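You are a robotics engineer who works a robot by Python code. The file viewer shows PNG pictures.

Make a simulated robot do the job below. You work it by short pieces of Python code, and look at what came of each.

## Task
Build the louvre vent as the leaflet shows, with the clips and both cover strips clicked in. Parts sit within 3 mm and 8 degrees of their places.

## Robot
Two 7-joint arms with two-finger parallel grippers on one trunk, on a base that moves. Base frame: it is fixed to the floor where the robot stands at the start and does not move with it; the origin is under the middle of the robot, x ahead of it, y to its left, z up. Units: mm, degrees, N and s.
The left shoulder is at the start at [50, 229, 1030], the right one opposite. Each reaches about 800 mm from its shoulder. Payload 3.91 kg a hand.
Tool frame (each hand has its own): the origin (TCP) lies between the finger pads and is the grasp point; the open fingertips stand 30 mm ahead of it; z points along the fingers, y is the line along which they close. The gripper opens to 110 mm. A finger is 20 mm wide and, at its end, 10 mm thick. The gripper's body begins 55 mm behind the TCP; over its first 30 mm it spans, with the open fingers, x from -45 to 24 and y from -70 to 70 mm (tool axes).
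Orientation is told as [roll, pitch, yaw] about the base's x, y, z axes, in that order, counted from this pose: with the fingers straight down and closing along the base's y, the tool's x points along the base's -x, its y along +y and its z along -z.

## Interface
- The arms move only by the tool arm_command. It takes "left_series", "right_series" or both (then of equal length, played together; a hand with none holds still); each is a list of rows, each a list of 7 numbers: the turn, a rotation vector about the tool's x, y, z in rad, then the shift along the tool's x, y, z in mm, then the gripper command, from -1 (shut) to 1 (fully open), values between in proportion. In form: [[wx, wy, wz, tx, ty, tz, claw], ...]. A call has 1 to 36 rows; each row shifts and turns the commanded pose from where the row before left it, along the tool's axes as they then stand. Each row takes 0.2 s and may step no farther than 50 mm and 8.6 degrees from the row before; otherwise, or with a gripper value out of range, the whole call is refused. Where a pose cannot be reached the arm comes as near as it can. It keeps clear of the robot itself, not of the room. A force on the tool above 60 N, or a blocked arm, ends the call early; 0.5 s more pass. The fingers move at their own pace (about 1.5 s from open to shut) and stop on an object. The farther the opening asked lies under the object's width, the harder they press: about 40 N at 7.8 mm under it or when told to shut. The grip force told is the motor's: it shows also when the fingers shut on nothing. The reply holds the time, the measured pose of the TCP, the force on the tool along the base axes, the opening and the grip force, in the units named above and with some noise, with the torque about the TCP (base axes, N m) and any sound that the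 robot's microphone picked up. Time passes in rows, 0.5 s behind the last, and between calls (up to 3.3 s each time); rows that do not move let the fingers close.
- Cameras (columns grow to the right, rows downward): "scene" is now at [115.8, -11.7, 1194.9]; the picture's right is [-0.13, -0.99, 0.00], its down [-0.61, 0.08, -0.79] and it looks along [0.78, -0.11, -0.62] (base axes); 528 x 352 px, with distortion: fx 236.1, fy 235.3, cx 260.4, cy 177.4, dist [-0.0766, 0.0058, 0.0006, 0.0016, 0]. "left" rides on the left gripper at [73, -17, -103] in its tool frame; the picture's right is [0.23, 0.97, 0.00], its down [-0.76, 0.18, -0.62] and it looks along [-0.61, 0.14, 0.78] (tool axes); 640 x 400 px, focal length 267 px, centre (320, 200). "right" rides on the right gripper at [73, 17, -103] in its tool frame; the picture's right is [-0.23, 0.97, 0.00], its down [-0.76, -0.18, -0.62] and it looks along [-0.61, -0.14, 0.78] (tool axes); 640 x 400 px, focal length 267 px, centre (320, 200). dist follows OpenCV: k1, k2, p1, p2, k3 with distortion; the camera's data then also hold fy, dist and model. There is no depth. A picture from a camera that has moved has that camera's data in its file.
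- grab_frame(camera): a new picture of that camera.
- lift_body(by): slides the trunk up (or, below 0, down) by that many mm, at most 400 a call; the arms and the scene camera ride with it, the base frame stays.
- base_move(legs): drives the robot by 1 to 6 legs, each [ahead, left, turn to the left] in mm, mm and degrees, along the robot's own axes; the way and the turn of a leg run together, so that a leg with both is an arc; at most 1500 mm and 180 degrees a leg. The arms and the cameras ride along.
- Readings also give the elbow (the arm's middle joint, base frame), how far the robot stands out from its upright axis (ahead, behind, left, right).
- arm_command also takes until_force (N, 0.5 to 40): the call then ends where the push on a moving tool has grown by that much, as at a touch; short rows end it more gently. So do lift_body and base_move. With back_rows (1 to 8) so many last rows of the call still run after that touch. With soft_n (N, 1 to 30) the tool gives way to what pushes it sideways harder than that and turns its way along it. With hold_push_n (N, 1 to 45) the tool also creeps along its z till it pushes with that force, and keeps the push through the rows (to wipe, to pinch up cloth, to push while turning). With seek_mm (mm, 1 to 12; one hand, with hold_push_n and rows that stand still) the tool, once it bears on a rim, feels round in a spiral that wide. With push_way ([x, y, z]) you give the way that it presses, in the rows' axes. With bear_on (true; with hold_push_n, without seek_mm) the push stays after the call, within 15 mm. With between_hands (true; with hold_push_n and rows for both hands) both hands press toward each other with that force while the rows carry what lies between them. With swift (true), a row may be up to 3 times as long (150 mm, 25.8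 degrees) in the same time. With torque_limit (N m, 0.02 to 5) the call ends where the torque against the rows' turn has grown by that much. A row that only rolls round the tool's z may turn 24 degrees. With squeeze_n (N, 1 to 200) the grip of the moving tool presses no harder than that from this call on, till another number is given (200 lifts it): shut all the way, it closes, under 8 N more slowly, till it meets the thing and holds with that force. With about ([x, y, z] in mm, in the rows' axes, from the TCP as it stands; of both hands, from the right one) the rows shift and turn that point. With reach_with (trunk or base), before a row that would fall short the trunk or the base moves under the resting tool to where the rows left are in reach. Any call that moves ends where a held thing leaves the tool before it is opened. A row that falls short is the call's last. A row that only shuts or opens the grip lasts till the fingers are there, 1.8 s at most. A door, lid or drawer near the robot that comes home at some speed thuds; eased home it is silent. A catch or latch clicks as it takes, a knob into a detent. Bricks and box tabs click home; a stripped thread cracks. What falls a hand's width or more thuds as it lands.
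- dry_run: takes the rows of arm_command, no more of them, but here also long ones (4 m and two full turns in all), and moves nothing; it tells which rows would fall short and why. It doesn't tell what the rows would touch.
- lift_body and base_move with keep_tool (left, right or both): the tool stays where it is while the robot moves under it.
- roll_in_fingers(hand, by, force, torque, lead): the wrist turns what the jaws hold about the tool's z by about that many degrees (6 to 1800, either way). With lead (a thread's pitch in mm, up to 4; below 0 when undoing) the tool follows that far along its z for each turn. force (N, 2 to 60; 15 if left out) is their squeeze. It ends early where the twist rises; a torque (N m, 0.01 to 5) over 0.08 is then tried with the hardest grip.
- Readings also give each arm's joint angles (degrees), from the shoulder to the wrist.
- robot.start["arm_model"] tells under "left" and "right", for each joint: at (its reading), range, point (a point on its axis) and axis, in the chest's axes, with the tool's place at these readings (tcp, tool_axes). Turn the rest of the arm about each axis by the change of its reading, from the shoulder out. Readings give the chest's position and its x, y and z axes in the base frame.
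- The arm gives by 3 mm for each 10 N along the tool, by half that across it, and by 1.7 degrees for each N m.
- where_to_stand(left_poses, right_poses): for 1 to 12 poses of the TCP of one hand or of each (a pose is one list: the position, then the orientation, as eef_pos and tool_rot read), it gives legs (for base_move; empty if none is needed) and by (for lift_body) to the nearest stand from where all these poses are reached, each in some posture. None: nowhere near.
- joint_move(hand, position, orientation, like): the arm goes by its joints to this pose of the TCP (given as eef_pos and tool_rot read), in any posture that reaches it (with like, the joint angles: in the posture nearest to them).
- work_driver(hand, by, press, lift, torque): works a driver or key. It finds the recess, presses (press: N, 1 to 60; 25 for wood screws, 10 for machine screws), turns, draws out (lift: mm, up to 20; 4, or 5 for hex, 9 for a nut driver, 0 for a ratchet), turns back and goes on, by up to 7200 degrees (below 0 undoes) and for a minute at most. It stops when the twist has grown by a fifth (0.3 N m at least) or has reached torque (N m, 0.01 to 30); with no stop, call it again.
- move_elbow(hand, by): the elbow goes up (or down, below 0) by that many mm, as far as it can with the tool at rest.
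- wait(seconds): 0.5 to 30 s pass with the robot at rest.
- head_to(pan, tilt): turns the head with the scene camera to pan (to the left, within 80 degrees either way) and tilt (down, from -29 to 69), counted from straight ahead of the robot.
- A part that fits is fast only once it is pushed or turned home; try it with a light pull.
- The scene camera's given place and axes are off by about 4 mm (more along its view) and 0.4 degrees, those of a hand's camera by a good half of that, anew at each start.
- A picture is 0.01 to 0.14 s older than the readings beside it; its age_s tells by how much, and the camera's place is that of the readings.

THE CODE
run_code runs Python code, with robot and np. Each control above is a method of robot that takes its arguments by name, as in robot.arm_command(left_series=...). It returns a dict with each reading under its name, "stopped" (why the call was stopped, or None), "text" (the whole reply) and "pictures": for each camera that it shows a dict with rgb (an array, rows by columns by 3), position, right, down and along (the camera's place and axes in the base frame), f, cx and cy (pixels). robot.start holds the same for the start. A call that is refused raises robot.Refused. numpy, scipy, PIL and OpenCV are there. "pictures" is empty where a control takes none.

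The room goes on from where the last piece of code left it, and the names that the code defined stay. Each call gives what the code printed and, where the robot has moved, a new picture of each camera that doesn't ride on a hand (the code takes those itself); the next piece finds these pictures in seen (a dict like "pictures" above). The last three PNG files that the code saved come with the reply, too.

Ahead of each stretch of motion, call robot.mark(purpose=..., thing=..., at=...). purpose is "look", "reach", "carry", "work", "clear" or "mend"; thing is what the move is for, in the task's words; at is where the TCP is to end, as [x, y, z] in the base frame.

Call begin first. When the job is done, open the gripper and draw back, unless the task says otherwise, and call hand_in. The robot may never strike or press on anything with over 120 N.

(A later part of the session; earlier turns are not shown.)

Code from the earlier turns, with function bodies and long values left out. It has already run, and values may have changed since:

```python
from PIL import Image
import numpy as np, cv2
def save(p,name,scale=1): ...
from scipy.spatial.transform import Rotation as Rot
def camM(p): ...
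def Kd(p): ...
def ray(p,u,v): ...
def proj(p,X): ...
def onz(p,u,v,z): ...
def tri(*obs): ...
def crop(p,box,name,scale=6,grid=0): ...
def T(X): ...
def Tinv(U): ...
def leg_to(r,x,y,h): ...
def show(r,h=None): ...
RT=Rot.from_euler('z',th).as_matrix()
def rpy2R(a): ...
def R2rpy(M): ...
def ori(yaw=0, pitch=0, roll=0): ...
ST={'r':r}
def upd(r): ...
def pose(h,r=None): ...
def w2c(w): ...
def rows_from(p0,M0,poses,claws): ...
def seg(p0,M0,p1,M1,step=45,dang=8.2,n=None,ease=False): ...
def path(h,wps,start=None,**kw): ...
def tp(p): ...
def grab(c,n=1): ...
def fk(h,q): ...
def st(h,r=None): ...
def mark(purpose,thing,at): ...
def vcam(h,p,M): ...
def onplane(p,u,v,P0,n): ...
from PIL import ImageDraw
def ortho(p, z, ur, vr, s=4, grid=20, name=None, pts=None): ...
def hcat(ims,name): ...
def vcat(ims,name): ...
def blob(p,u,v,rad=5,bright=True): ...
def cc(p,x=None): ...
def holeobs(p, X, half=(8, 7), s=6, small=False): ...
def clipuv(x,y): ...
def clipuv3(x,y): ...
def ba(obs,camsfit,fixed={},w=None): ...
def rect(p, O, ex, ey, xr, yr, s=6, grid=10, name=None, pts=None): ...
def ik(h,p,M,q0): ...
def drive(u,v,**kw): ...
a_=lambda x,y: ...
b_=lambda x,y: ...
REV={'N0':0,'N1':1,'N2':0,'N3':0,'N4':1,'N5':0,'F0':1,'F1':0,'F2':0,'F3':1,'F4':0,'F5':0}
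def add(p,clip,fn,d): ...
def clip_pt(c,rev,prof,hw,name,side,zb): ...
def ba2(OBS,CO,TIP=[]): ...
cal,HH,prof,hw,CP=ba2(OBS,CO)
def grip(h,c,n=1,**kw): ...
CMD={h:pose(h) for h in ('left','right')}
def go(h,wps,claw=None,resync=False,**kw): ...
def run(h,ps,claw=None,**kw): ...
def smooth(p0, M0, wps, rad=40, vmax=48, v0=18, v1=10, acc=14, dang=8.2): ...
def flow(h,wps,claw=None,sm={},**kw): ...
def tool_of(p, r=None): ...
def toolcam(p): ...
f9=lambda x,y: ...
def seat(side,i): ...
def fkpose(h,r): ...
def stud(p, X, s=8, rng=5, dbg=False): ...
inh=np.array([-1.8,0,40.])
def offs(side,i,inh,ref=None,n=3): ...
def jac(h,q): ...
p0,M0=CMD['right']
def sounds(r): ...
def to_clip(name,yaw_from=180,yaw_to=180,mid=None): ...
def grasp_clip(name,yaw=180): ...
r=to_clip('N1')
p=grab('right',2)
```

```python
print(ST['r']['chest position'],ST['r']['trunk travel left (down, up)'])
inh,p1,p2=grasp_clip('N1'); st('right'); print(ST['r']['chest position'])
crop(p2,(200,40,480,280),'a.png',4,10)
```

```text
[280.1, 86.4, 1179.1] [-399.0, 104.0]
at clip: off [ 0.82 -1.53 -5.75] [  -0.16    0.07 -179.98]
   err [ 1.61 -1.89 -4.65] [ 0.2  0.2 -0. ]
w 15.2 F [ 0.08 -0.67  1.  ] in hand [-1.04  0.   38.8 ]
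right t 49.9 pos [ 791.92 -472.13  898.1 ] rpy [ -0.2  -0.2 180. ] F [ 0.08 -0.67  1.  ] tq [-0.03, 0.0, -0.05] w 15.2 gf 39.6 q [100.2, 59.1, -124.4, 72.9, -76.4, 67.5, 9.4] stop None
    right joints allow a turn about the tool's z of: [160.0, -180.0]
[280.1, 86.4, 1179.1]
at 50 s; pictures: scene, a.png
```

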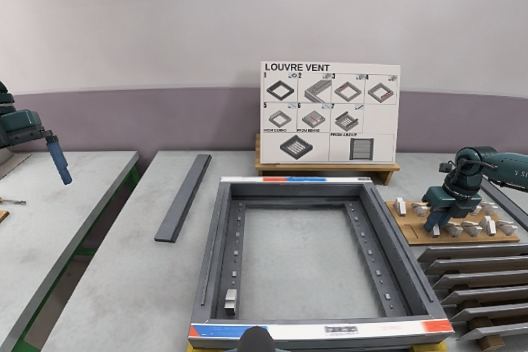

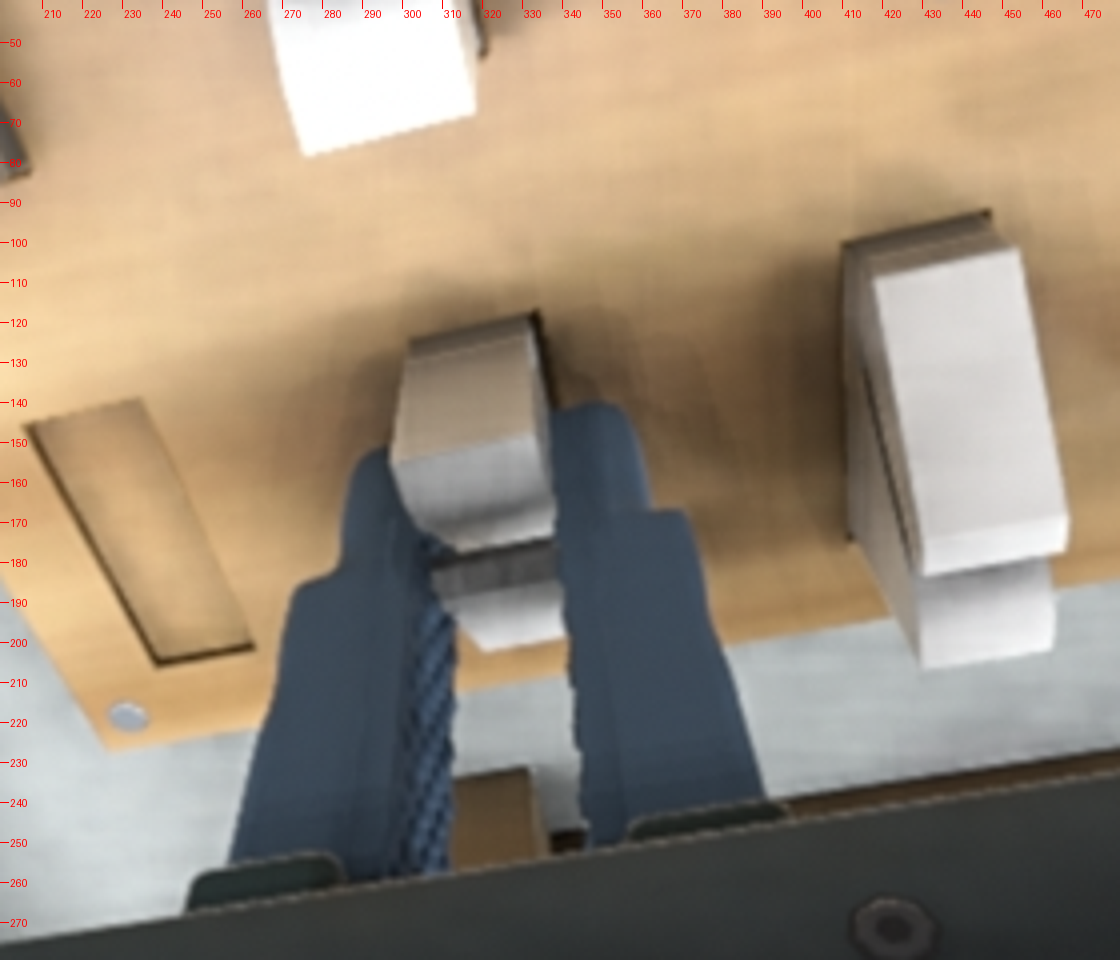

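```python
def sync(h,p=None):
    q,M=pose(h)
    if p is not None:
        q2,M2=tool_of(p); q=(q+q2)/2; M=M@Rot.from_rotvec(Rot.from_matrix(M.T@M2).as_rotvec()/2).as_matrix()
    CMD[h]=(q,M)
def carry_clip(side,i,inh,yaw=180,mid=None,thing='clip'):
    p0,M0=CMD['right']; M1=ori(yaw-0.15)
    s_=seat(side,i); t=np.array([s_[0],s_[1],878.3])-M1@inh; inw=-1 if side=='L' else 1
    mark('carry',thing,t)
    a=np.array([p0[0],p0[1],1012.]); b=np.array([t[0],t[1]+inw*3,1012.]); e=np.array([t[0],t[1]+inw*2,t[2]+24])
    wps=[(a,M0,60)]
    if mid is not None: wps.append(((a+b)/2+[0,0,8],ori(mid)))
    wps+=[(b,M1,35),(e,M1)]
    ps=smooth(p0,M0,wps); ps+=[ps[-1]]*2
    return run('right',ps)
def overlay(p,inh,rev_in_hand,name,side=None,i=None,box=(230,0,430,240),s=5):
    tc=toolcam(p); im=Image.fromarray(p['rgb']).crop(box); im=im.resize((im.width*s,im.height*s),Image.BICUBIC); d=ImageDraw.Draw(im)
    sg=-1 if rev_in_hand else 1
    pts=[(22.1*sg,0),(22.1*sg,15),(-2.3*sg,35),(-6.9*sg,35),(-16*sg,35),(-22.1*sg,35),(-22.1*sg,0)]
    for x,z in pts:
        for y in (-8.1,8.1):
            u,v=proj(tc,inh+[x,y,-z])[0]; a,b=(u+.5-box[0])*s,(v+.5-box[1])*s; d.ellipse([a-2,b-2,a+2,b+2],fill=(255,0,0))
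    if side:
        for j in range(6):
            for du in (0,-20):
                u,v=proj(cc(p),HH[(side,j)]+[du,0,0])[0]; a,b=(u+.5-box[0])*s,(v+.5-box[1])*s; d.ellipse([a-2,b-2,a+2,b+2],fill=(0,255,0))
    im.save(name)
sync('right',p2)
r=carry_clip('L',1,inh,yaw=360,mid=270); st('right')
p=grab('right',3); print(tool_of(p)[0],R2rpy(tool_of(p)[1])); overlay(p,inh,True,'a.png','L',1); save(p,'b.png',2)
```

```text
err [0.12 1.29 2.1 ] [ 0.    0.   -0.35]
right t 56.0 pos [653.71  38.39 943.2 ] rpy [ 0.   0.  -0.5] F [ 0.08 -0.67 -0.3 ] tq [-0.02, -0.02, 0.01] w 15.1 gf 40.3 q [98.5, 5.1, -106.6, 100.3, -84.2, 73.1, -86.5] stop None
    right joints allow a turn about the tool's z of: [280.0, -80.0]
[652.3   38.9  943.63] [ 0.11  0.11 -0.43]
at 56 s; pictures: scene, a.png, b.png
```

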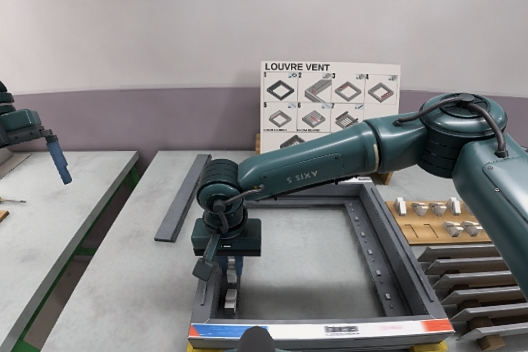

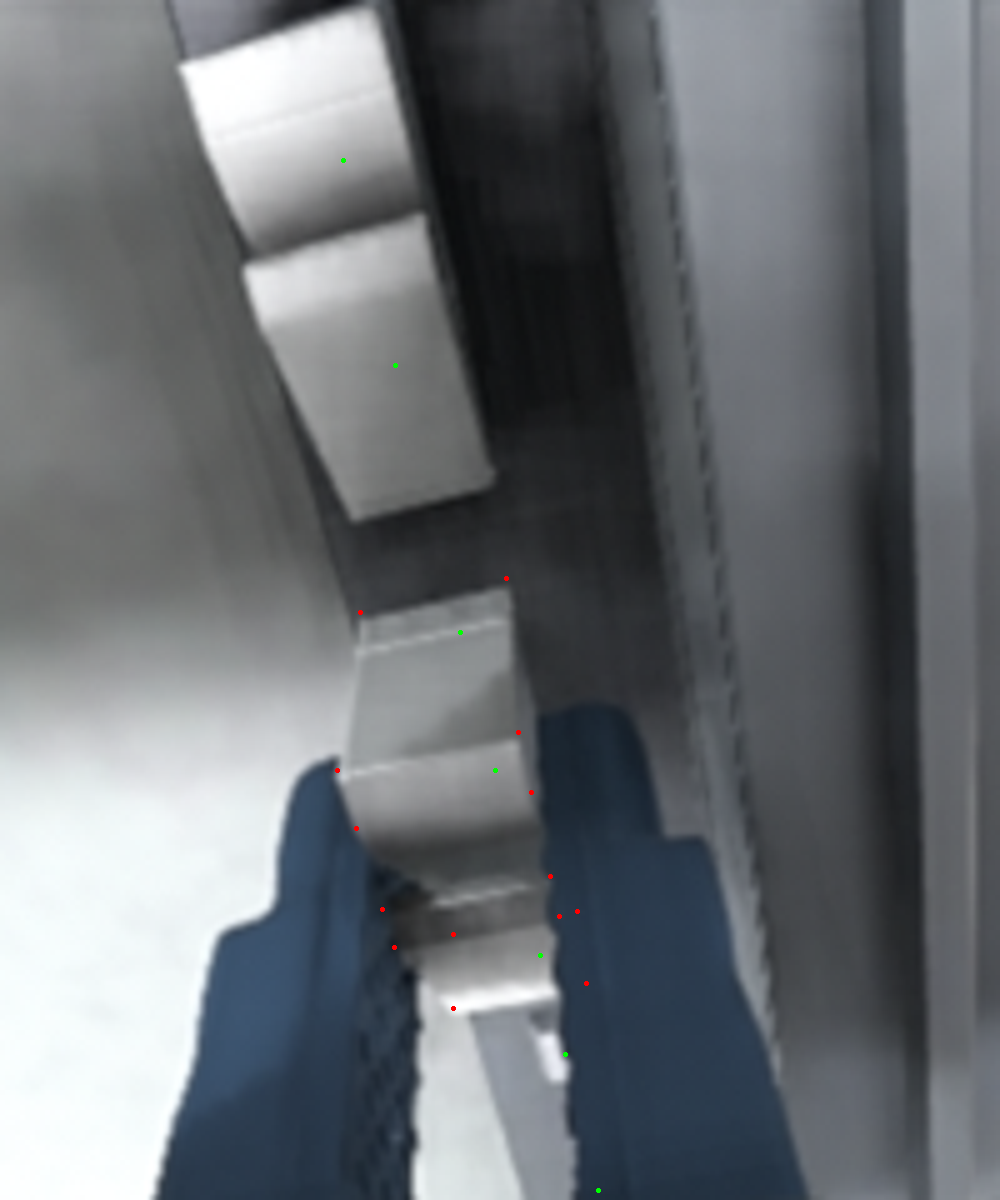

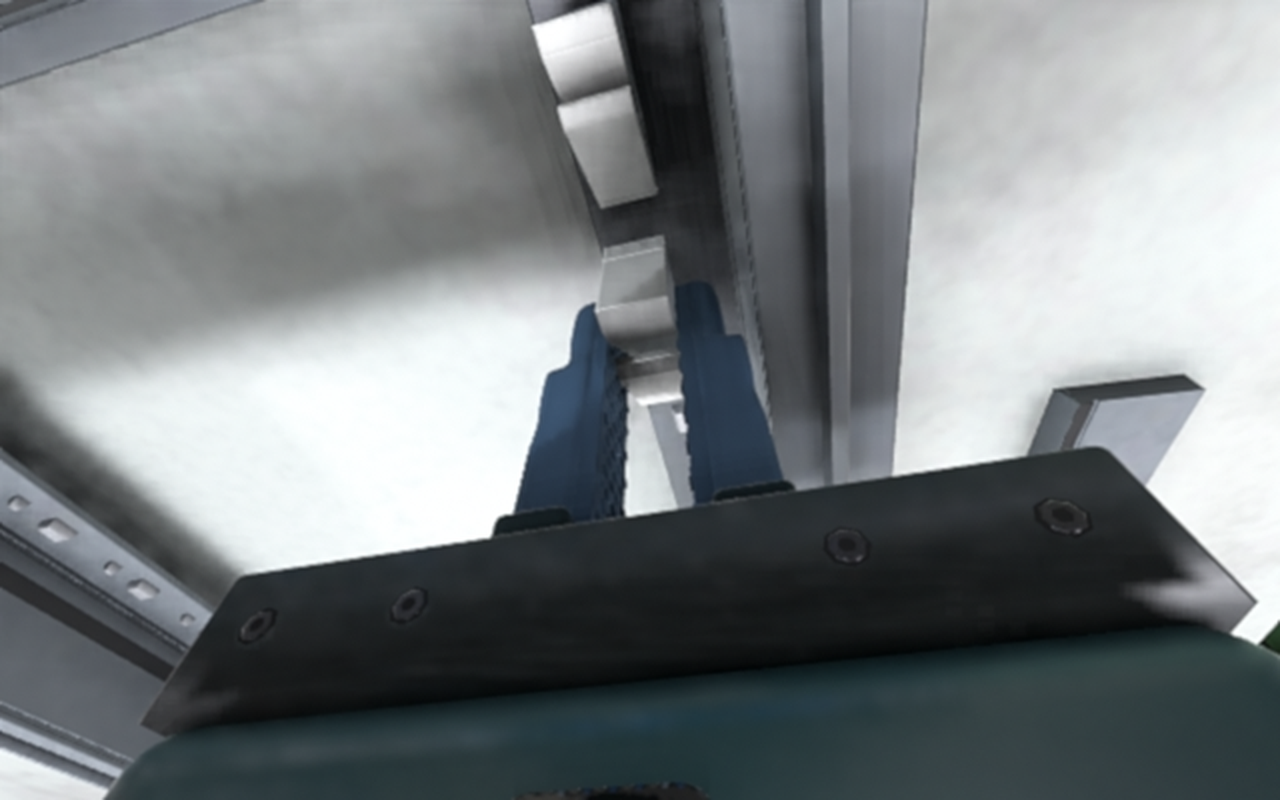

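```python
fo=lambda x,y:(230+x/5-.5,y/5-.5)
c=cc(p); tc=toolcam(p)
ZF=878.3
for n,xy,px,pz,sd in [('A',(180,67),-22.1,35,-1),('D',(243,266),-6.9,35.2,-1),('D',(425,214),-6.9,35.2,1),('F',(352,521),22.1,15,-1),('F',(495,477),22.1,15,1)]:
    X=onz(c,*fo(*xy),ZF+pz); print(n,X-[px,sd*8.1,0]-seat('L',0))
for n,xy,px,pz,sd in [('bot',(361,622),22.1,0,-1),('bot',(509,586),22.1,0,1),('A',(340,778),22.1,35,-1),('A',(519,740),22.1,35,1),('F',(452,1014),-22.1,15,-1)]:
    X=onz(tc,*fo(*xy),inh[2]-pz); print(n,X-[px,sd*8.1,0])
```

```text
A [ 0.18 -0.11 29.33]
D [-0.36  0.14 29.53]
D [-0.43  0.31 29.53]
F [0.36 0.03 9.33]
F [-0.55  0.49  9.33]
bot [-2.15 -0.21 38.8 ]
bot [-1.88  0.09 38.8 ]
A [-1.83  0.    3.8 ]
A [-1.78 -0.08  3.8 ]
F [-1.91 -0.33 23.8 ]
at 56 s; pictures: none, as the robot has not moved
```

```python
def need(side,i,inh,ref=None):
    p=grab('right',2); q,M=tool_of(p); d=np.zeros(2)
    if ref is not None:
        o=stud(cc(p),HH[ref])
        if o is not None and o[1]>.8: d=o[0]
        print('   stud',o)
    s_=seat(side,i); dl=np.array([s_[0]+d[0],s_[1]+d[1],ZF])-(q+M@inh)
    print('   tool',q,R2rpy(M),'need',dl); return dl,p
def set_clip(side,i,inh,ref=None,yaw=180,thing='clip'):
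    dl,p=need(side,i,inh,ref); p0,M0=CMD['right']; q,M=tool_of(p)
    M1=ori(yaw-0.15)@M.T@M0
    dl=dl-(ori(yaw-.15)@inh-M@inh)
    dz=dl[2]+8
    ps=[(p0+[dl[0]*.7,dl[1]*.7,dz*.45],M1),(p0+[dl[0],dl[1],dz*.8],M1)]+[(p0+[dl[0],dl[1],dz],M1)]*2
    r=run('right',ps)
    dl,p=need(side,i,inh,ref)
    if abs(r['right_force'][2])>4: print('contact early'); return False
    mark('work',thing,CMD['right'][0]+dl)
    if np.hypot(dl[0],dl[1])>1.0:
        p0,M0=CMD['right']; r=run('right',[(p0+[dl[0],dl[1],-1.5],M0)])
    r=run('right',[CMD['right']]*8,hold_push_n=25,seek_mm=3); print(sounds(r),r['stopped'])
    snap='snap' in r['text'] or 'click' in r['text']
    dl,p=need(side,i,inh,ref)
    if not snap or abs(dl[2])>2: print('NOT SEATED?'); return False
    return pull()
def pull(h='right',F=5):
    p0,M0=CMD[h]; z0=pose(h)[0][2]
    r=run(h,[(p0+[0,0,z],M0) for z in (1.5,3,4.5,6)],until_force=F)
    print('   pull: rose',round(pose(h)[0][2]-z0,2),'stopped' if r['stopped'] else 'FREE',r[h+'_force'],sounds(r))
    return bool(r['stopped'])
inh[0]=-1.85
ok=set_clip('L',1,inh,yaw=360); st('right'); print(ok)
p=grab('right',2); overlay(p,inh,True,'a.png','L',1)
```

```text
tool [652.3   38.9  943.63] [ 0.11  0.11 -0.43] need [  0.56   0.14 -26.52]
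   err [-1.43  1.68  1.62] [ 0.21  0.21 -0.03]
   tool [650.56  39.23 925.89] [0.19 0.12 0.12] need [ 2.3  -0.27 -8.78]
   err [-2.57  1.64  2.62] [ 0.21  0.31 -0.03]
['the right tool went since the first touch: [-0.4, -0.1, -0.8]', 'heard: snap'] stopped in row 8 (right hand): it sank and bears again, or is held from two sides; the commanded pose is now the measured one
   tool [653.51  38.58 915.74] [-0.25  0.11  0.05] need [-0.65  0.69  1.37]
   pull: rose 0.6 stopped [0.4, 0.0, 2.6] ['heard: pop']
right t 60.7 pos [655.33  38.77 917.  ] rpy [-0.2 -0.2  0.1] F [ 0.38 -0.13  2.6 ] tq [-0.0, 0.02, 0.0] w 15.1 gf 40.1 q [95.9, 4.2, -108.7, 99.0, -87.0, 71.4, -86.7] stop stopped in row 3 (right hand): the force on the tool changed by as much as was asked; the commanded pose now lies on the row's line, as far along as the tool got
    right joints allow a turn about the tool's z of: [260.0, -80.0]
    heard: pop
    stopped in row 3 (right hand): the force on the tool changed by as much as was asked; the commanded pose now lies on the row's line, as far along as the tool got
True
at 61 s; pictures: scene, a.png
```

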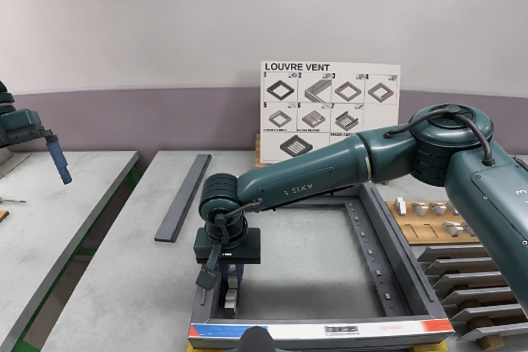

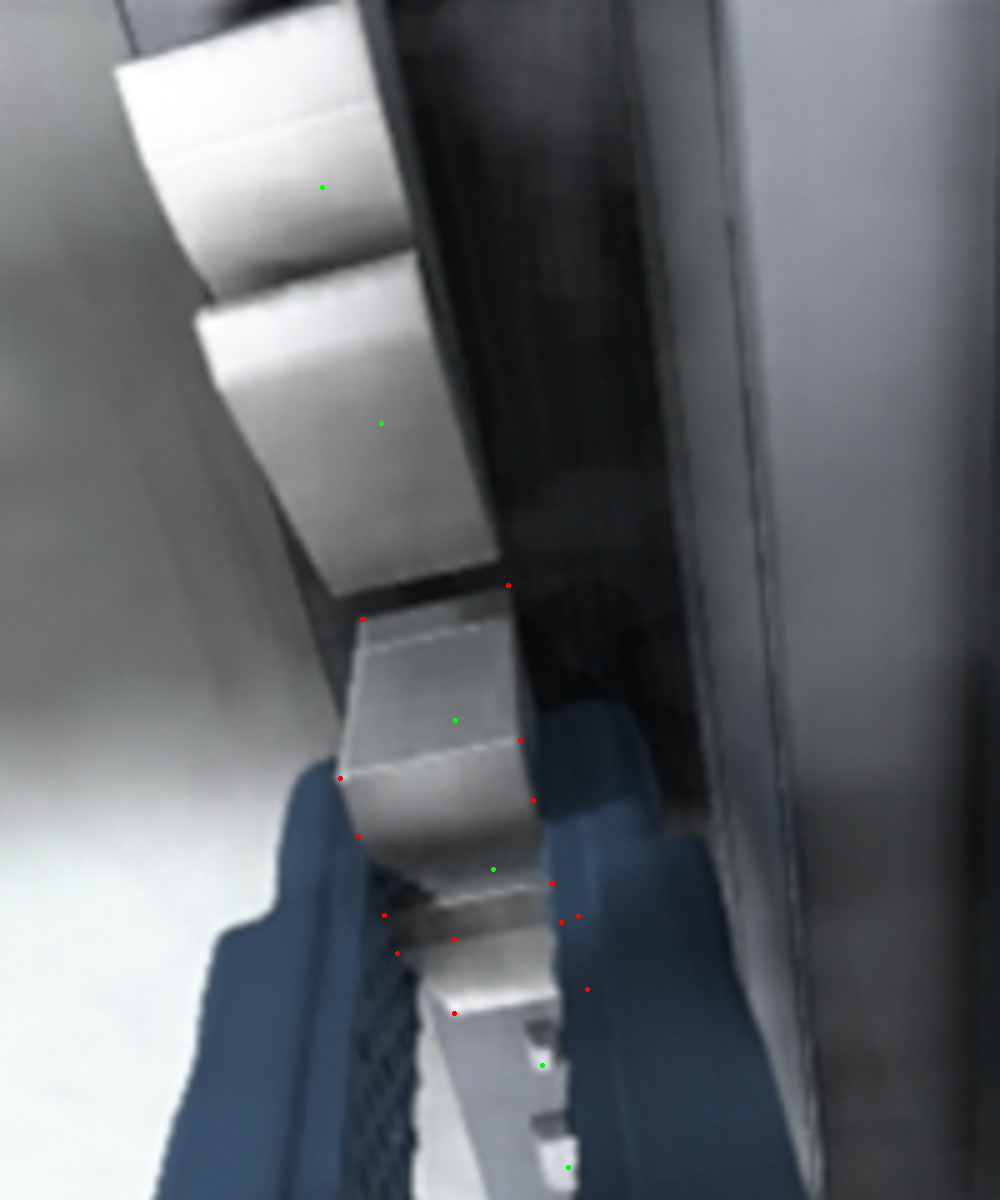

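```python
def pull(h='right',F=4):
    p0,M0=CMD[h]; z0=pose(h)[0][2]
    r=run(h,[(p0+[0,0,z],M0) for z in np.arange(1,8)*.8],until_force=F)
    print('   pull: rose',round(pose(h)[0][2]-z0,2),'stopped' if r['stopped'] else 'FREE',r[h+'_force'],sounds(r),(r['stopped'] or '')[:18])
    return bool(r['stopped']) and 'pop' not in r['text']
mark('mend','clip',CMD['right'][0])
p0,M0=CMD['right']
r=run('right',[(p0+[0,0,4],M0),(p0+[0,0,8],M0),(p0+[0,0,8],M0)]); st('right')
dl,p=need('L',1,inh)
if np.hypot(dl[0],dl[1])>1.0:
    p0,M0=CMD['right']; r=run('right',[(p0+[dl[0],dl[1],-1.5],M0)])
r=run('right',[CMD['right']]*8,hold_push_n=30,seek_mm=3); st('right')
dl,p=need('L',1,inh)
print(pull())
```

```text
err [-0.69  0.14 -0.4 ] [0. 0. 0.]
right t 61.3 pos [654.64  38.91 924.6 ] rpy [-0.2 -0.2  0.1] F [ 0.09 -0.03  0.5 ] tq [0.0, -0.02, -0.04] w 15.1 gf 40.1 q [96.6, 4.5, -108.1, 99.5, -86.4, 72.0, -86.7] stop None
    right joints allow a turn about the tool's z of: [260.0, -80.0]
   tool [652.59  39.66 923.99] [-0.17 -0.03  0.12] need [ 0.18 -0.45 -6.88]
right t 63.7 pos [654.59  37.87 916.4 ] rpy [-0.3  0.1  0. ] F [-2.47 -0.08  0.6 ] tq [-0.01, 0.01, 0.01] w 15.1 gf 40.3 q [95.6, 4.2, -108.6, 98.8, -87.0, 71.6, -86.9] stop stopped in row 8 (right hand): it sank and bears again, or is held from two sides; the commanded pose is now the measured one
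    right joints allow a turn about the tool's z of: [260.0, -80.0]
    the right tool went since the first touch: [0.2, 0.5, -0.8]
    heard: snap
    stopped in row 8 (right hand): it sank and bears again, or is held from two sides; the commanded pose is now the measured one
   tool [653.82  40.57 916.84] [-0.31  0.04  0.15] need [-1.01 -1.27  0.27]
   pull: rose 0.0 stopped [-0.2, 0.4, -0.3] [] stopped in row 4 (
True
at 65 s; pictures: scene
```

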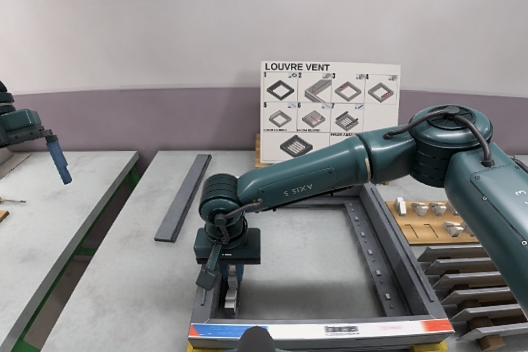

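```python
def to_clip(name,yaw_to=180,mid=None):
    c=CP[name]; g=np.array([c[0],c[1],899.])
    p0,M0=CMD['right']
    mark('clear','clip',[p0[0],p0[1],1000])
    grip('right',w2c(21))
    mark('reach','clip',g)
    inw=-1 if p0[1]>-115 else 1
    a=np.array([p0[0],p0[1]+inw*1.0,1008.]); b=np.array([g[0],g[1],1008.])
    wps=[(a,M0,35)]
    if mid is not None: wps.append(((a+b)/2+[0,0,8],ori(mid)))
    wps+=[(b,ori(yaw_to),60),(g,ori(yaw_to))]
    ps=smooth(p0,M0,wps); ps+=[ps[-1]]*2
    cl=[w2c(21 if (abs(q[1]-p0[1])<30 and q[2]<985) else 31) for q,_ in ps]
    return run('right',ps,cl)
def inhand_x(p,inh,rev):
    # lower edge of the clip's end face that looks at the camera
    tc=toolcam(p); xs=np.arange(-4,4.01,.1); g=p['rgb'].astype(np.float32).mean(2); pr=[]
    for x in xs:
        uv=proj(tc,[inh+[22.1+x,y,0] for y in np.linspace(-6,6,13)]).astype(np.float32)
        pr.append(cv2.remap(g,uv[None,:,0],uv[None,:,1],cv2.INTER_CUBIC).mean())
    gr=-np.gradient(np.array(pr)); k=gr.argmax()
    print('   edge',round(xs[k],2),round(gr[k]*10,1)); return xs[k] if gr[k]*10>8 and abs(xs[k])<2.5 else 0.
def fetch(name,side,i,back_mid=None,pick_yaw=180,place_yaw=None,mid=None):
    r=to_clip(name,pick_yaw,back_mid)
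    if r['stopped']: st('right'); return None
    inh,p1,p2=grasp_clip(name); sync('right',p2)
    w=ST['r']['right_width']
    if not 14<w<16.5: print('bad width'); return None
    rev=REV[name]; yaw=place_yaw if place_yaw is not None else (360 if rev else 180)
    if mid is None and yaw!=pick_yaw: mid=270
    r=carry_clip(side,i,inh,yaw=yaw,mid=mid); st('right')
    p=grab('right',3); inh[0]+=inhand_x(p,inh,yaw!=180); print(inh)
    overlay(p,inh,yaw!=180,'a.png',side,i)
    return inh
inh=fetch('F0','L',2,back_mid=270)
```

```text
err [0.99 0.76 1.8 ] [0.2 0.1 0.1]
at clip: off [-0.21  0.47  2.04] [  -0.19    0.09 -179.91]
   err [ 1.35 -0.    0.84] [0.2 0.  0.1]
w 15.0 F [0.38 0.18 1.3 ] in hand [-0.44  0.   39.86]
   err [ 0.99  1.48 -1.66] [ 0.1  -0.   -0.35]
right t 78.8 pos [707.19  38.44 940.5 ] rpy [ 0.1 -0.  -0.5] F [-0.28  0.1  -0.9 ] tq [0.02, -0.05, -0.01] w 15.0 gf 40.0 q [95.6, 4.8, -105.4, 89.1, -83.9, 75.1, -96.7] stop None
    right joints allow a turn about the tool's z of: [290.0, -70.0]
   edge -1.3 65.9
[-1.74  0.   39.86]
at 79 s; pictures: scene, a.png
```

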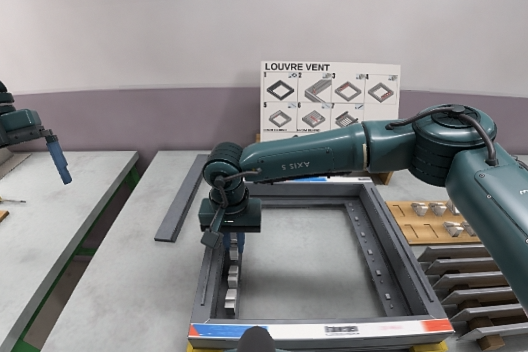

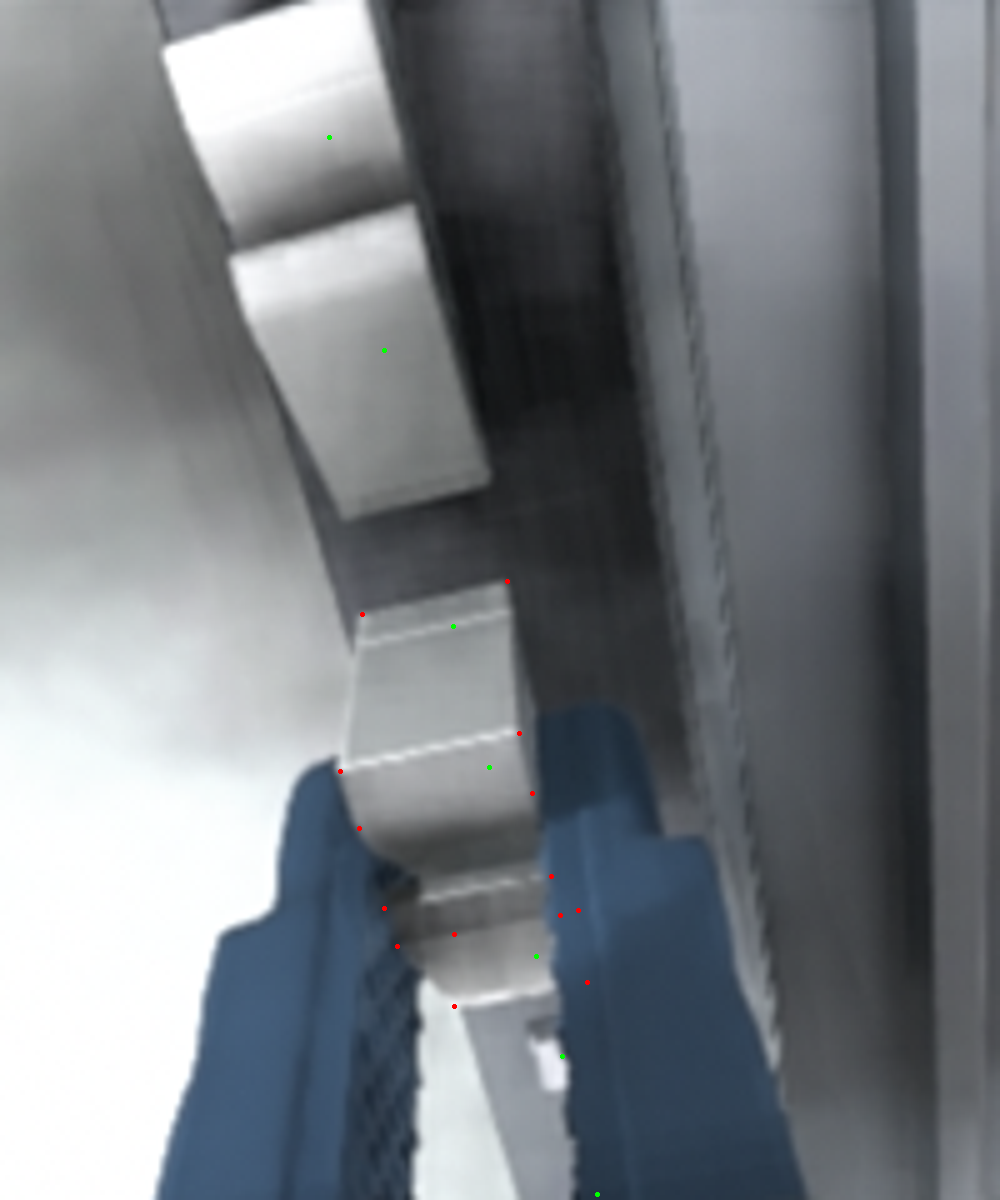

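```python
def set_clip(side,i,inh,ref=None,yaw=180,thing='clip'):
    dl,p=need(side,i,inh,ref); p0,M0=CMD['right']; q,M=tool_of(p)
    dz=dl[2]+8
    ps=[(p0+[dl[0]*.7,dl[1]*.7,dz*.45],M0),(p0+[dl[0],dl[1],dz*.8],M0)]+[(p0+[dl[0],dl[1],dz],M0)]*2
    r=run('right',ps)
    dl,p=need(side,i,inh,ref)
    if abs(r['right_force'][2])>4: print('contact early'); return False
    mark('work',thing,CMD['right'][0]+dl)
    if np.hypot(dl[0],dl[1])>1.2:
        p0,M0=CMD['right']; r=run('right',[(p0+[dl[0],dl[1],-1.5],M0)])
    r=run('right',[CMD['right']]*8,hold_push_n=30,seek_mm=3); print(sounds(r),r['stopped'])
    snap='snap' in r['text'] or 'click' in r['text']
    dl,p=need(side,i,inh,ref)
    if not snap or abs(dl[2])>2.2: print('NOT SEATED?'); return False
    return pull()
ok=set_clip('L',2,inh,yaw=360); print(ok)
if ok: inh=fetch('N2','L',3,back_mid=270)
```

```text
tool [706.62  38.97 939.95] [ 0.25 -0.1  -0.55] need [ -1.79  -0.16 -21.8 ]
   err [ 1.72  0.42 -1.76] [ 0.1  -0.   -0.35]
   tool [703.22  38.99 925.56] [ 0.26  0.13 -0.39] need [ 1.77 -0.2  -7.4 ]
   err [ 2.14  0.8  -1.86] [ 0.1  -0.   -0.35]
['the right tool went since the first touch: [-0.2, 0.4, -0.8]', 'heard: snap'] stopped in row 8 (right hand): it sank and bears again, or is held from two sides; the commanded pose is now the measured one
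   tool [706.52  38.55 917.24] [ 0.17  0.01 -0.43] need [-1.61  0.31  0.92]
   pull: rose 0.0 stopped [-0.1, -0.6, 0.2] [] stopped in row 4 (
True
   err [ 3.36 -2.14 -1.8 ] [-0.   0.1  0.1]
at clip: off [ 2.26 -2.04 -0.33] [   0.24   -0.03 -179.84]
   err [ 2.35 -1.11 -0.7 ] [-0.   0.1  0.1]
w 15.4 F [ 0.34 -0.54 -0.4 ] in hand [ 1.6   0.   39.22]
   err [-2.35  4.2   1.48] [0.   0.1  0.25]
right t 95.5 pos [754.69  41.03 943.  ] rpy [   0.    -0.1 -179.9] F [ 0.57 -0.2  -0.4 ] tq [0.01, 0.01, 0.03] w 15.4 gf 39.9 q [98.3, 0.9, -110.2, 77.0, -76.8, 72.8, 72.5] stop None
    right joints allow a turn about the tool's z of: [100.0, -240.0]
   edge -1.9 62.0
[-0.3   0.   39.22]
at 96 s; pictures: scene, a.png
```

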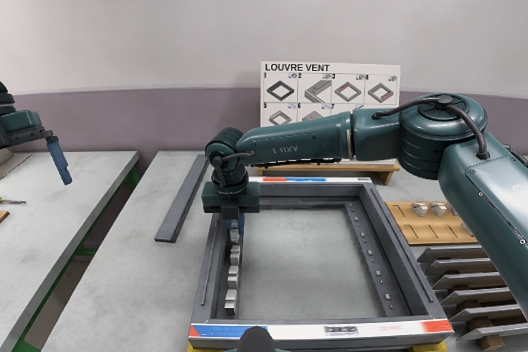

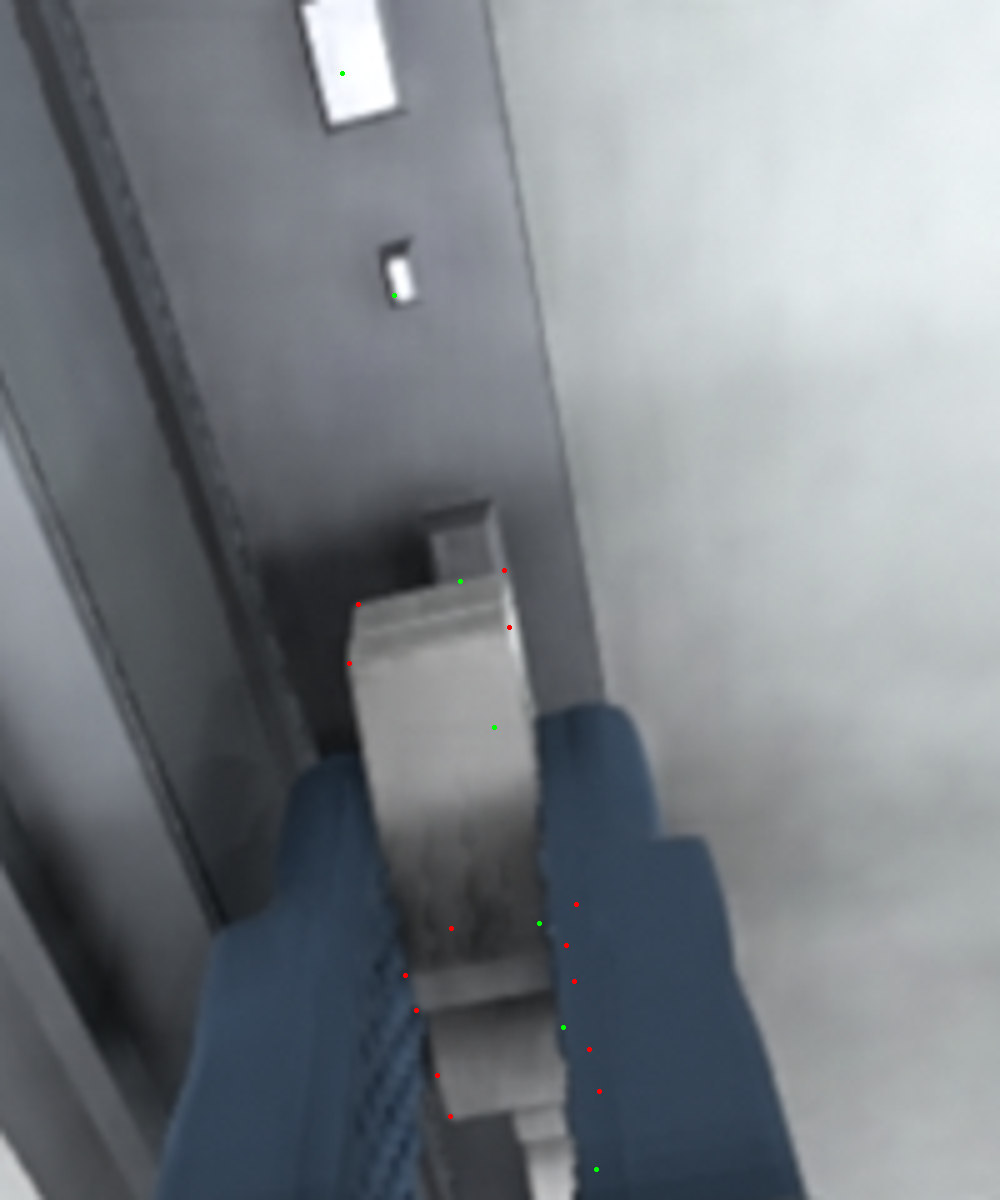

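```python
def stud(p,X,s=5,rng=4):
    X=np.array(X,float)
    a,b=np.meshgrid(np.arange(-26,8.01,1/s),np.arange(-6.4,6.41,1/s),indexing='ij')
    t=(((abs(a)<=5.2)&(abs(b)<=3.7))|((abs(a+20)<=2.1)&(abs(b)<=1.2))).astype(np.float32)
    t=cv2.GaussianBlur(t,(0,0),0.45*s)
    us=np.arange(-26-rng,8+rng+.01,1/s); vs=np.arange(-6.4-rng,6.4+rng+.01,1/s)
    U,V=np.meshgrid(us+X[0],vs+X[1],indexing='ij')
    uv=proj(p,np.stack([U.ravel(),V.ravel(),np.full(U.size,X[2])],1)).reshape(U.shape+(2,)).astype(np.float32)
    ok=(uv[...,1]>1)&(uv[...,0]>1)&(uv[...,0]<638)
    g=cv2.remap(p['rgb'].astype(np.float32).mean(2),uv[...,0],uv[...,1],cv2.INTER_CUBIC,borderMode=cv2.BORDER_REPLICATE)
    best=(-1,0,0); n=int(2*rng*s)
    for i in range(n+1):
        for j in range(n+1):
            m=ok[i:i+t.shape[0],j:j+t.shape[1]]
            if m.shape!=t.shape or m.mean()<.5: continue
            x=g[i:i+t.shape[0],j:j+t.shape[1]][m]; y=t[m]; x=x-x.mean(); y=y-y.mean()
            sc=(x@y)/np.sqrt((x@x)*(y@y)+1e-9)
            if sc>best[0]: best=(sc,i/s-rng,j/s-rng)
    return np.array(best[1:]),round(float(best[0]),2)
def need(side,i,inh,ref=None):
    p=grab('right',2); q,M=tool_of(p); d=None
    if ref is not None:
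        o=stud(cc(p),HH[ref])
        if o[1]>.72: d=o[0]
        print('   stud',o,end='')
    qe=pose('right')[0]
    if d is None: d=np.zeros(2); q=(q+qe)/2
    else: q[2]=(q[2]+qe[2])/2
    s_=seat(side,i); dl=np.array([s_[0]+d[0],s_[1]+d[1],ZF])-(q+M@inh)
    print('   tool',q,'eef',qe,R2rpy(M),'need',dl); return dl,p
def carry_clip(side,i,inh,yaw=180,mid=None,thing='clip'):
    p0,M0=CMD['right']; M1=ori(yaw-0.15)
    s_=seat(side,i); t=np.array([s_[0],s_[1],878.3])-M1@(inh-[1,0,0]); inw=-1 if side=='L' else 1
    mark('carry',thing,t)
    a=np.array([p0[0],p0[1],1012.]); b=np.array([t[0],t[1]+inw*4.5,1012.]); e=np.array([t[0],t[1]+inw*3.5,t[2]+22])
    wps=[(a,M0,60)]
    if mid is not None: wps.append(((a+b)/2+[0,0,8],ori(mid)))
    wps+=[(b,M1,35),(e,M1)]
    ps=smooth(p0,M0,wps); ps+=[ps[-1]]*2
    return run('right',ps)
ok=set_clip('L',3,inh,ref=('L',4)); print(ok)
if ok: inh=fetch('F1','L',4)
```

```text
stud (array([ 1.4, -1.4]), 0.92)   tool [753.86  40.49 942.34] eef [754.69  41.03 943.  ] [   0.1     0.07 -179.91] need [  6.43  -2.99 -24.82]
   err [1.16 1.13 0.4 ] [0.   0.   0.25]
   stud (array([-0.2, -1.6]), 0.91)   tool [763.21  35.12 924.42] eef [764.63  34.97 925.1 ] [   0.22   -0.09 -179.88] need [-4.41  2.26 -6.9 ]
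   err [2.3  1.61 1.2 ] [0.   0.   0.25]
['the right tool went since the first touch: [0.3, 0.3, -0.8]', 'heard: snap'] stopped in row 8 (right hand): it sank and bears again, or is held from two sides; the commanded pose is now the measured one
   stud (array([ 0.6, -1. ]), 0.91)   tool [760.17  38.22 917.23] eef [760.87  38.42 917.4 ] [  0.2   -0.01 179.95] need [-0.62 -0.26  0.29]
   pull: rose 0.0 stopped [-1.4, -0.3, 0.1] [] stopped in row 5 (
True
   err [-0.17 -1.37 -0.1 ] [0.1 0.  0.1]
at clip: off [-2.78 -0.84  0.51] [   0.1     0.04 -179.94]
   err [ 0.81 -0.26  0.4 ] [0.1 0.  0.1]
w 15.1 F [ 0.63 -0.01  1.2 ] in hand [-1.77  0.   40.1 ]
   err [ 1.93 -1.41 -0.4 ] [0.   0.   0.25]
right t 110.0 pos [815.34  33.77 940.  ] rpy [   0.     0.  -179.9] F [ 0.36 -1.08  0.5 ] tq [0.0, -0.02, -0.01] w 15.1 gf 40.2 q [95.6, -3.2, -110.9, 59.0, -73.9, 75.1, 59.0] stop None
    right joints allow a turn about the tool's z of: [120.0, -230.0]
   edge -0.8 57.3
[-2.57  0.   40.1 ]
at 110 s; pictures: scene, a.png
```

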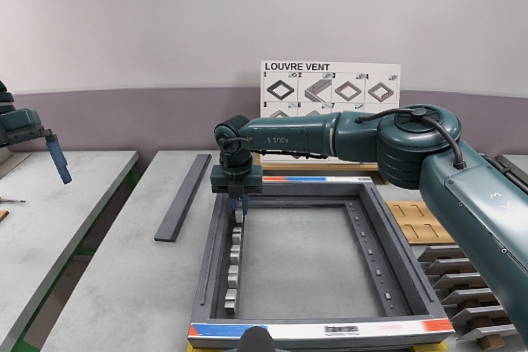

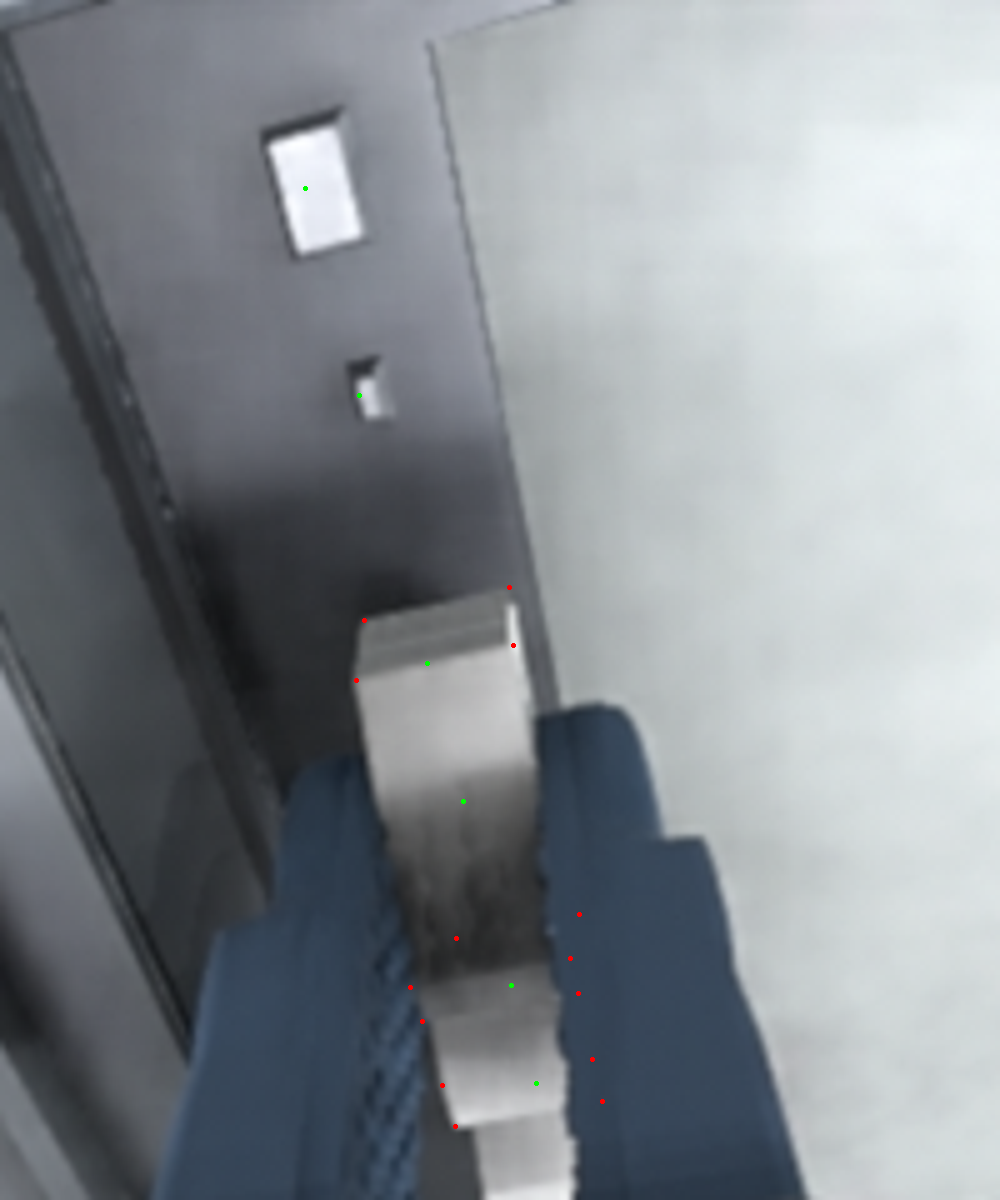

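```python
def set_clip(side,i,inh,ref=None,yaw=180,thing='clip',bias=(0,0)):
    dl,p=need(side,i,inh,ref); p0,M0=CMD['right']; dl[:2]+=bias
    e=pose('right')[0]-p0; dl[:2]+=0.45*e[:2]
    dz=dl[2]+8
    ps=[(p0+[dl[0]*.7,dl[1]*.7,dz*.45],M0),(p0+[dl[0],dl[1],dz*.8],M0)]+[(p0+[dl[0],dl[1],dz],M0)]*2
    r=run('right',ps)
    dl,p=need(side,i,inh,ref); dl[:2]+=bias
    if abs(r['right_force'][2])>4: print('contact early'); return False
    mark('work',thing,CMD['right'][0]+dl)
    if np.hypot(dl[0],dl[1])>1.3:
        p0,M0=CMD['right']; r=run('right',[(p0+[dl[0]*.9,dl[1]*.9,-1.5],M0)])
    r=run('right',[CMD['right']]*8,hold_push_n=30,seek_mm=3); print(sounds(r),r['stopped'])
    snap='snap' in r['text'] or 'click' in r['text']
    dl,p=need(side,i,inh,ref)
    if not snap or abs(dl[2])>2.2: print('NOT SEATED?'); return False
    return pull()
ok=set_clip('L',4,inh,ref=('L',5)); print(ok)
if ok: inh=fetch('N3','L',5)
```

```text
stud (array([-0.6, -1.2]), 0.9)   tool [814.03  34.42 939.48] eef [815.34  33.77 940.  ] [   0.14    0.08 -179.93] need [ -1.48   3.17 -21.07]
   err [ 1.61  0.31 -0.92] [0.   0.   0.25]
   stud (array([0.2, 0.6]), 0.88)   tool [813.87  40.09 926.34] eef [814.41  38.03 926.4 ] [   0.21   -0.03 -179.83] need [-0.44 -0.64 -7.95]
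['the right tool went since the first touch: [0.1, -0.2, -0.8]', 'heard: snap'] stopped in row 8 (right hand): it sank and bears again, or is held from two sides; the commanded pose is now the measured one
   stud (array([ 1. , -0.4]), 0.89)   tool [814.85  38.54 918.28] eef [814.53  38.09 918.2 ] [   0.2     0.06 -179.98] need [-0.68 -0.11  0.12]
   pull: rose 0.0 stopped [-1.7, -3.2, 0.9] [] stopped in row 4 (
True
   err [ 3.02  0.09 -0.2 ] [0.1 0.  0. ]
at clip: off [ 3.06 -0.24 -0.21] [   0.21    0.12 -179.95]
   err [3.37 0.2  0.5 ] [0. 0. 0.]
w 15.0 F [ 0.32 -0.01 -0.1 ] in hand [-0.3   0.   40.03]
   err [-1.6  -4.88  1.67] [0.   0.   0.15]
right t 124.9 pos [862.34  30.18 942.  ] rpy [   0.    0. -180.] F [-0.37  0.45 -0.1 ] tq [-0.02, 0.02, -0.01] w 15.0 gf 40.1 q [91.7, -9.4, -108.4, 39.1, -74.3, 79.7, 46.8] stop None
    right joints allow a turn about the tool's z of: [130.0, -220.0]
   edge 2.4 10.6
[ 2.1   0.   40.03]
at 125 s; pictures: scene, a.png
```

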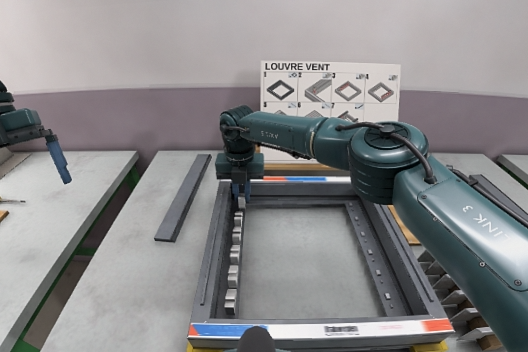

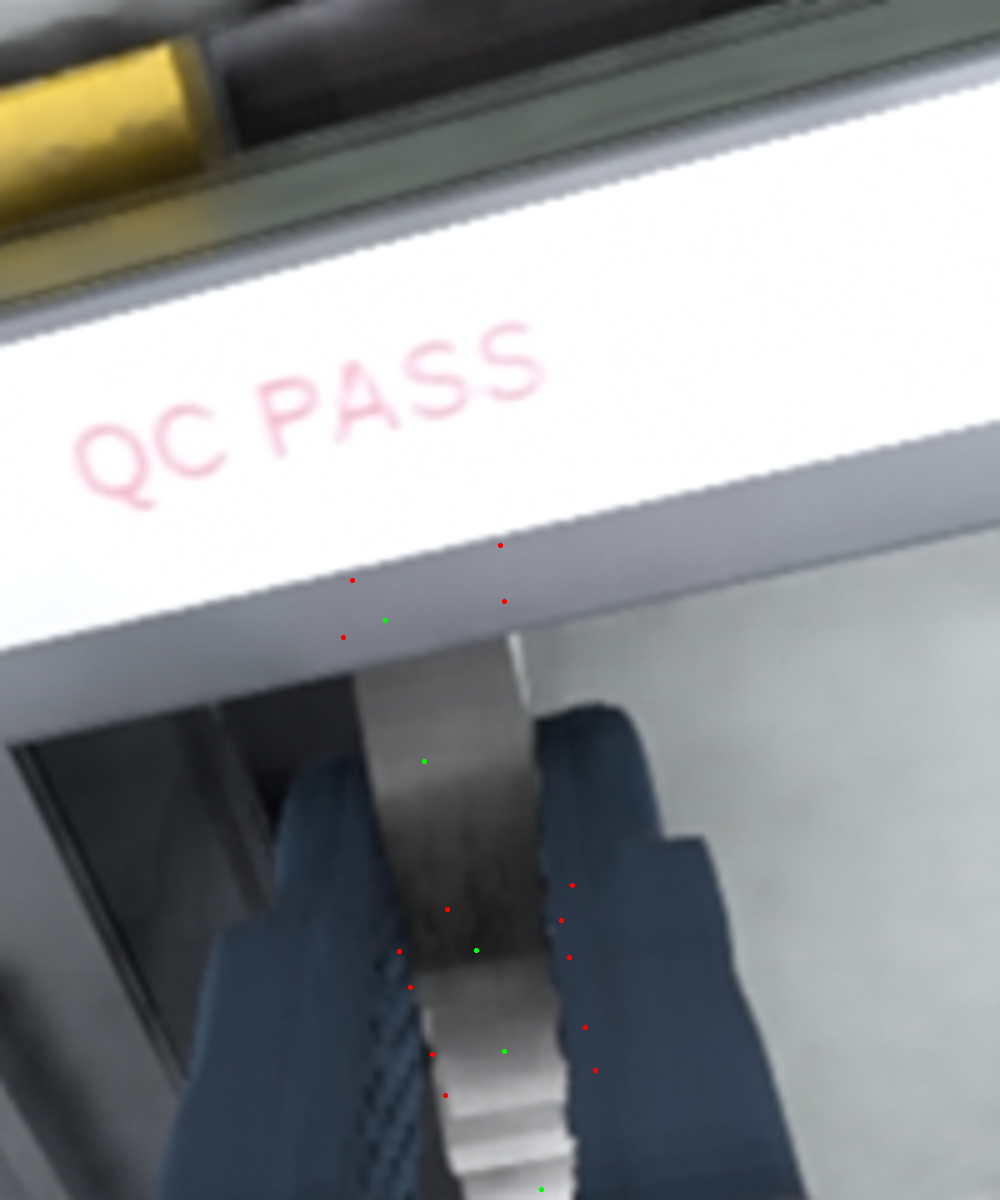

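```python
p=grab('right',3); tc=toolcam(p)
for xy in [(452,1119),(563,1101)]: print(onz(tc,*fo(*xy),inh[2]-35)+[22.1,0,0])
print('inner corner',onz(cc(p),*fo(10,747),942))
inh[0]=onz(tc,*fo(505,1111),inh[2]-35)[0]+22.1; print(inh)
ok=set_clip('L',5,inh,bias=(.8,-.5)); print(ok)
```

```text
[-1.37 -8.24  5.03]
[-1.47  4.01  5.03]
inner corner [891.97  63.45 942.  ]
[-1.51  0.   40.03]
   tool [861.44  30.19 941.9 ] eef [862.34  30.18 942.  ] [   0.1     0.14 -179.97] need [  2.61   8.44 -23.57]
   err [-1.31 -1.92  1.04] [0.   0.   0.15]
   tool [864.56  39.25 925.63] eef [865.31  38.88 925.8 ] [  0.18   0.07 180.  ] need [-0.47 -0.56 -7.3 ]
['the right tool went since the first touch: [0.7, 0.1, -0.8]', 'heard: snap'] stopped in row 8 (right hand): it sank and bears again, or is held from two sides; the commanded pose is now the measured one
   tool [866.27  38.8  917.54] eef [867.32  39.76 918.4 ] [  0.2   -0.04 179.93] need [-2.1  -0.1   0.79]
   pull: rose 1.0 stopped [-0.7, -0.3, 1.8] ['heard: pop'] stopped in row 6 (
False
at 130 s; pictures: scene
```

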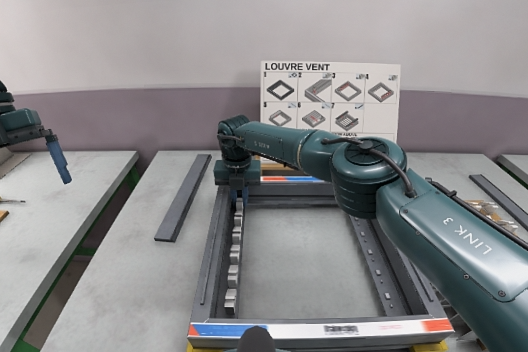

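```python
def reseat(side,i,inh,ref=None,bias=(0,0),F=30):
    mark('mend','clip',CMD['right'][0])
    p0,M0=CMD['right']
    r=run('right',[(p0+[0,0,4],M0),(p0+[0,0,7],M0),(p0+[0,0,7],M0)])
    dl,p=need(side,i,inh,ref); dl[:2]+=bias
    if np.hypot(dl[0],dl[1])>1.3:
        p0,M0=CMD['right']; r=run('right',[(p0+[dl[0]*.9,dl[1]*.9,-1.5],M0)])
    r=run('right',[CMD['right']]*8,hold_push_n=F,seek_mm=3); print(sounds(r),r['stopped'],r['right_force'])
    dl,p=need(side,i,inh,ref)
    if 'snap' not in r['text']: return False
    return pull()
print(reseat('L',5,inh,bias=(1.2,-.3)))
```

```text
err [-1.36 -0.26 -2.6 ] [0.  0.1 0.1]
   tool [865.12  37.88 923.51] eef [865.17  38.19 923.8 ] [  0.12  -0.04 179.95] need [-0.94  0.76 -5.18]
['the right tool went since the first touch: [0.0, 0.1, -0.8]', 'heard: snap'] stopped in row 8 (right hand): it sank and bears again, or is held from two sides; the commanded pose is now the measured one [-1.6, -0.9, 1.8]
   tool [865.52  38.33 917.45] eef [866.27  37.69 917.6 ] [  0.26  -0.06 179.98] need [-1.33  0.41  0.88]
   pull: rose 0.0 stopped [-2.2, -0.9, 0.0] [] stopped in row 5 (
True
at 135 s; pictures: scene
```

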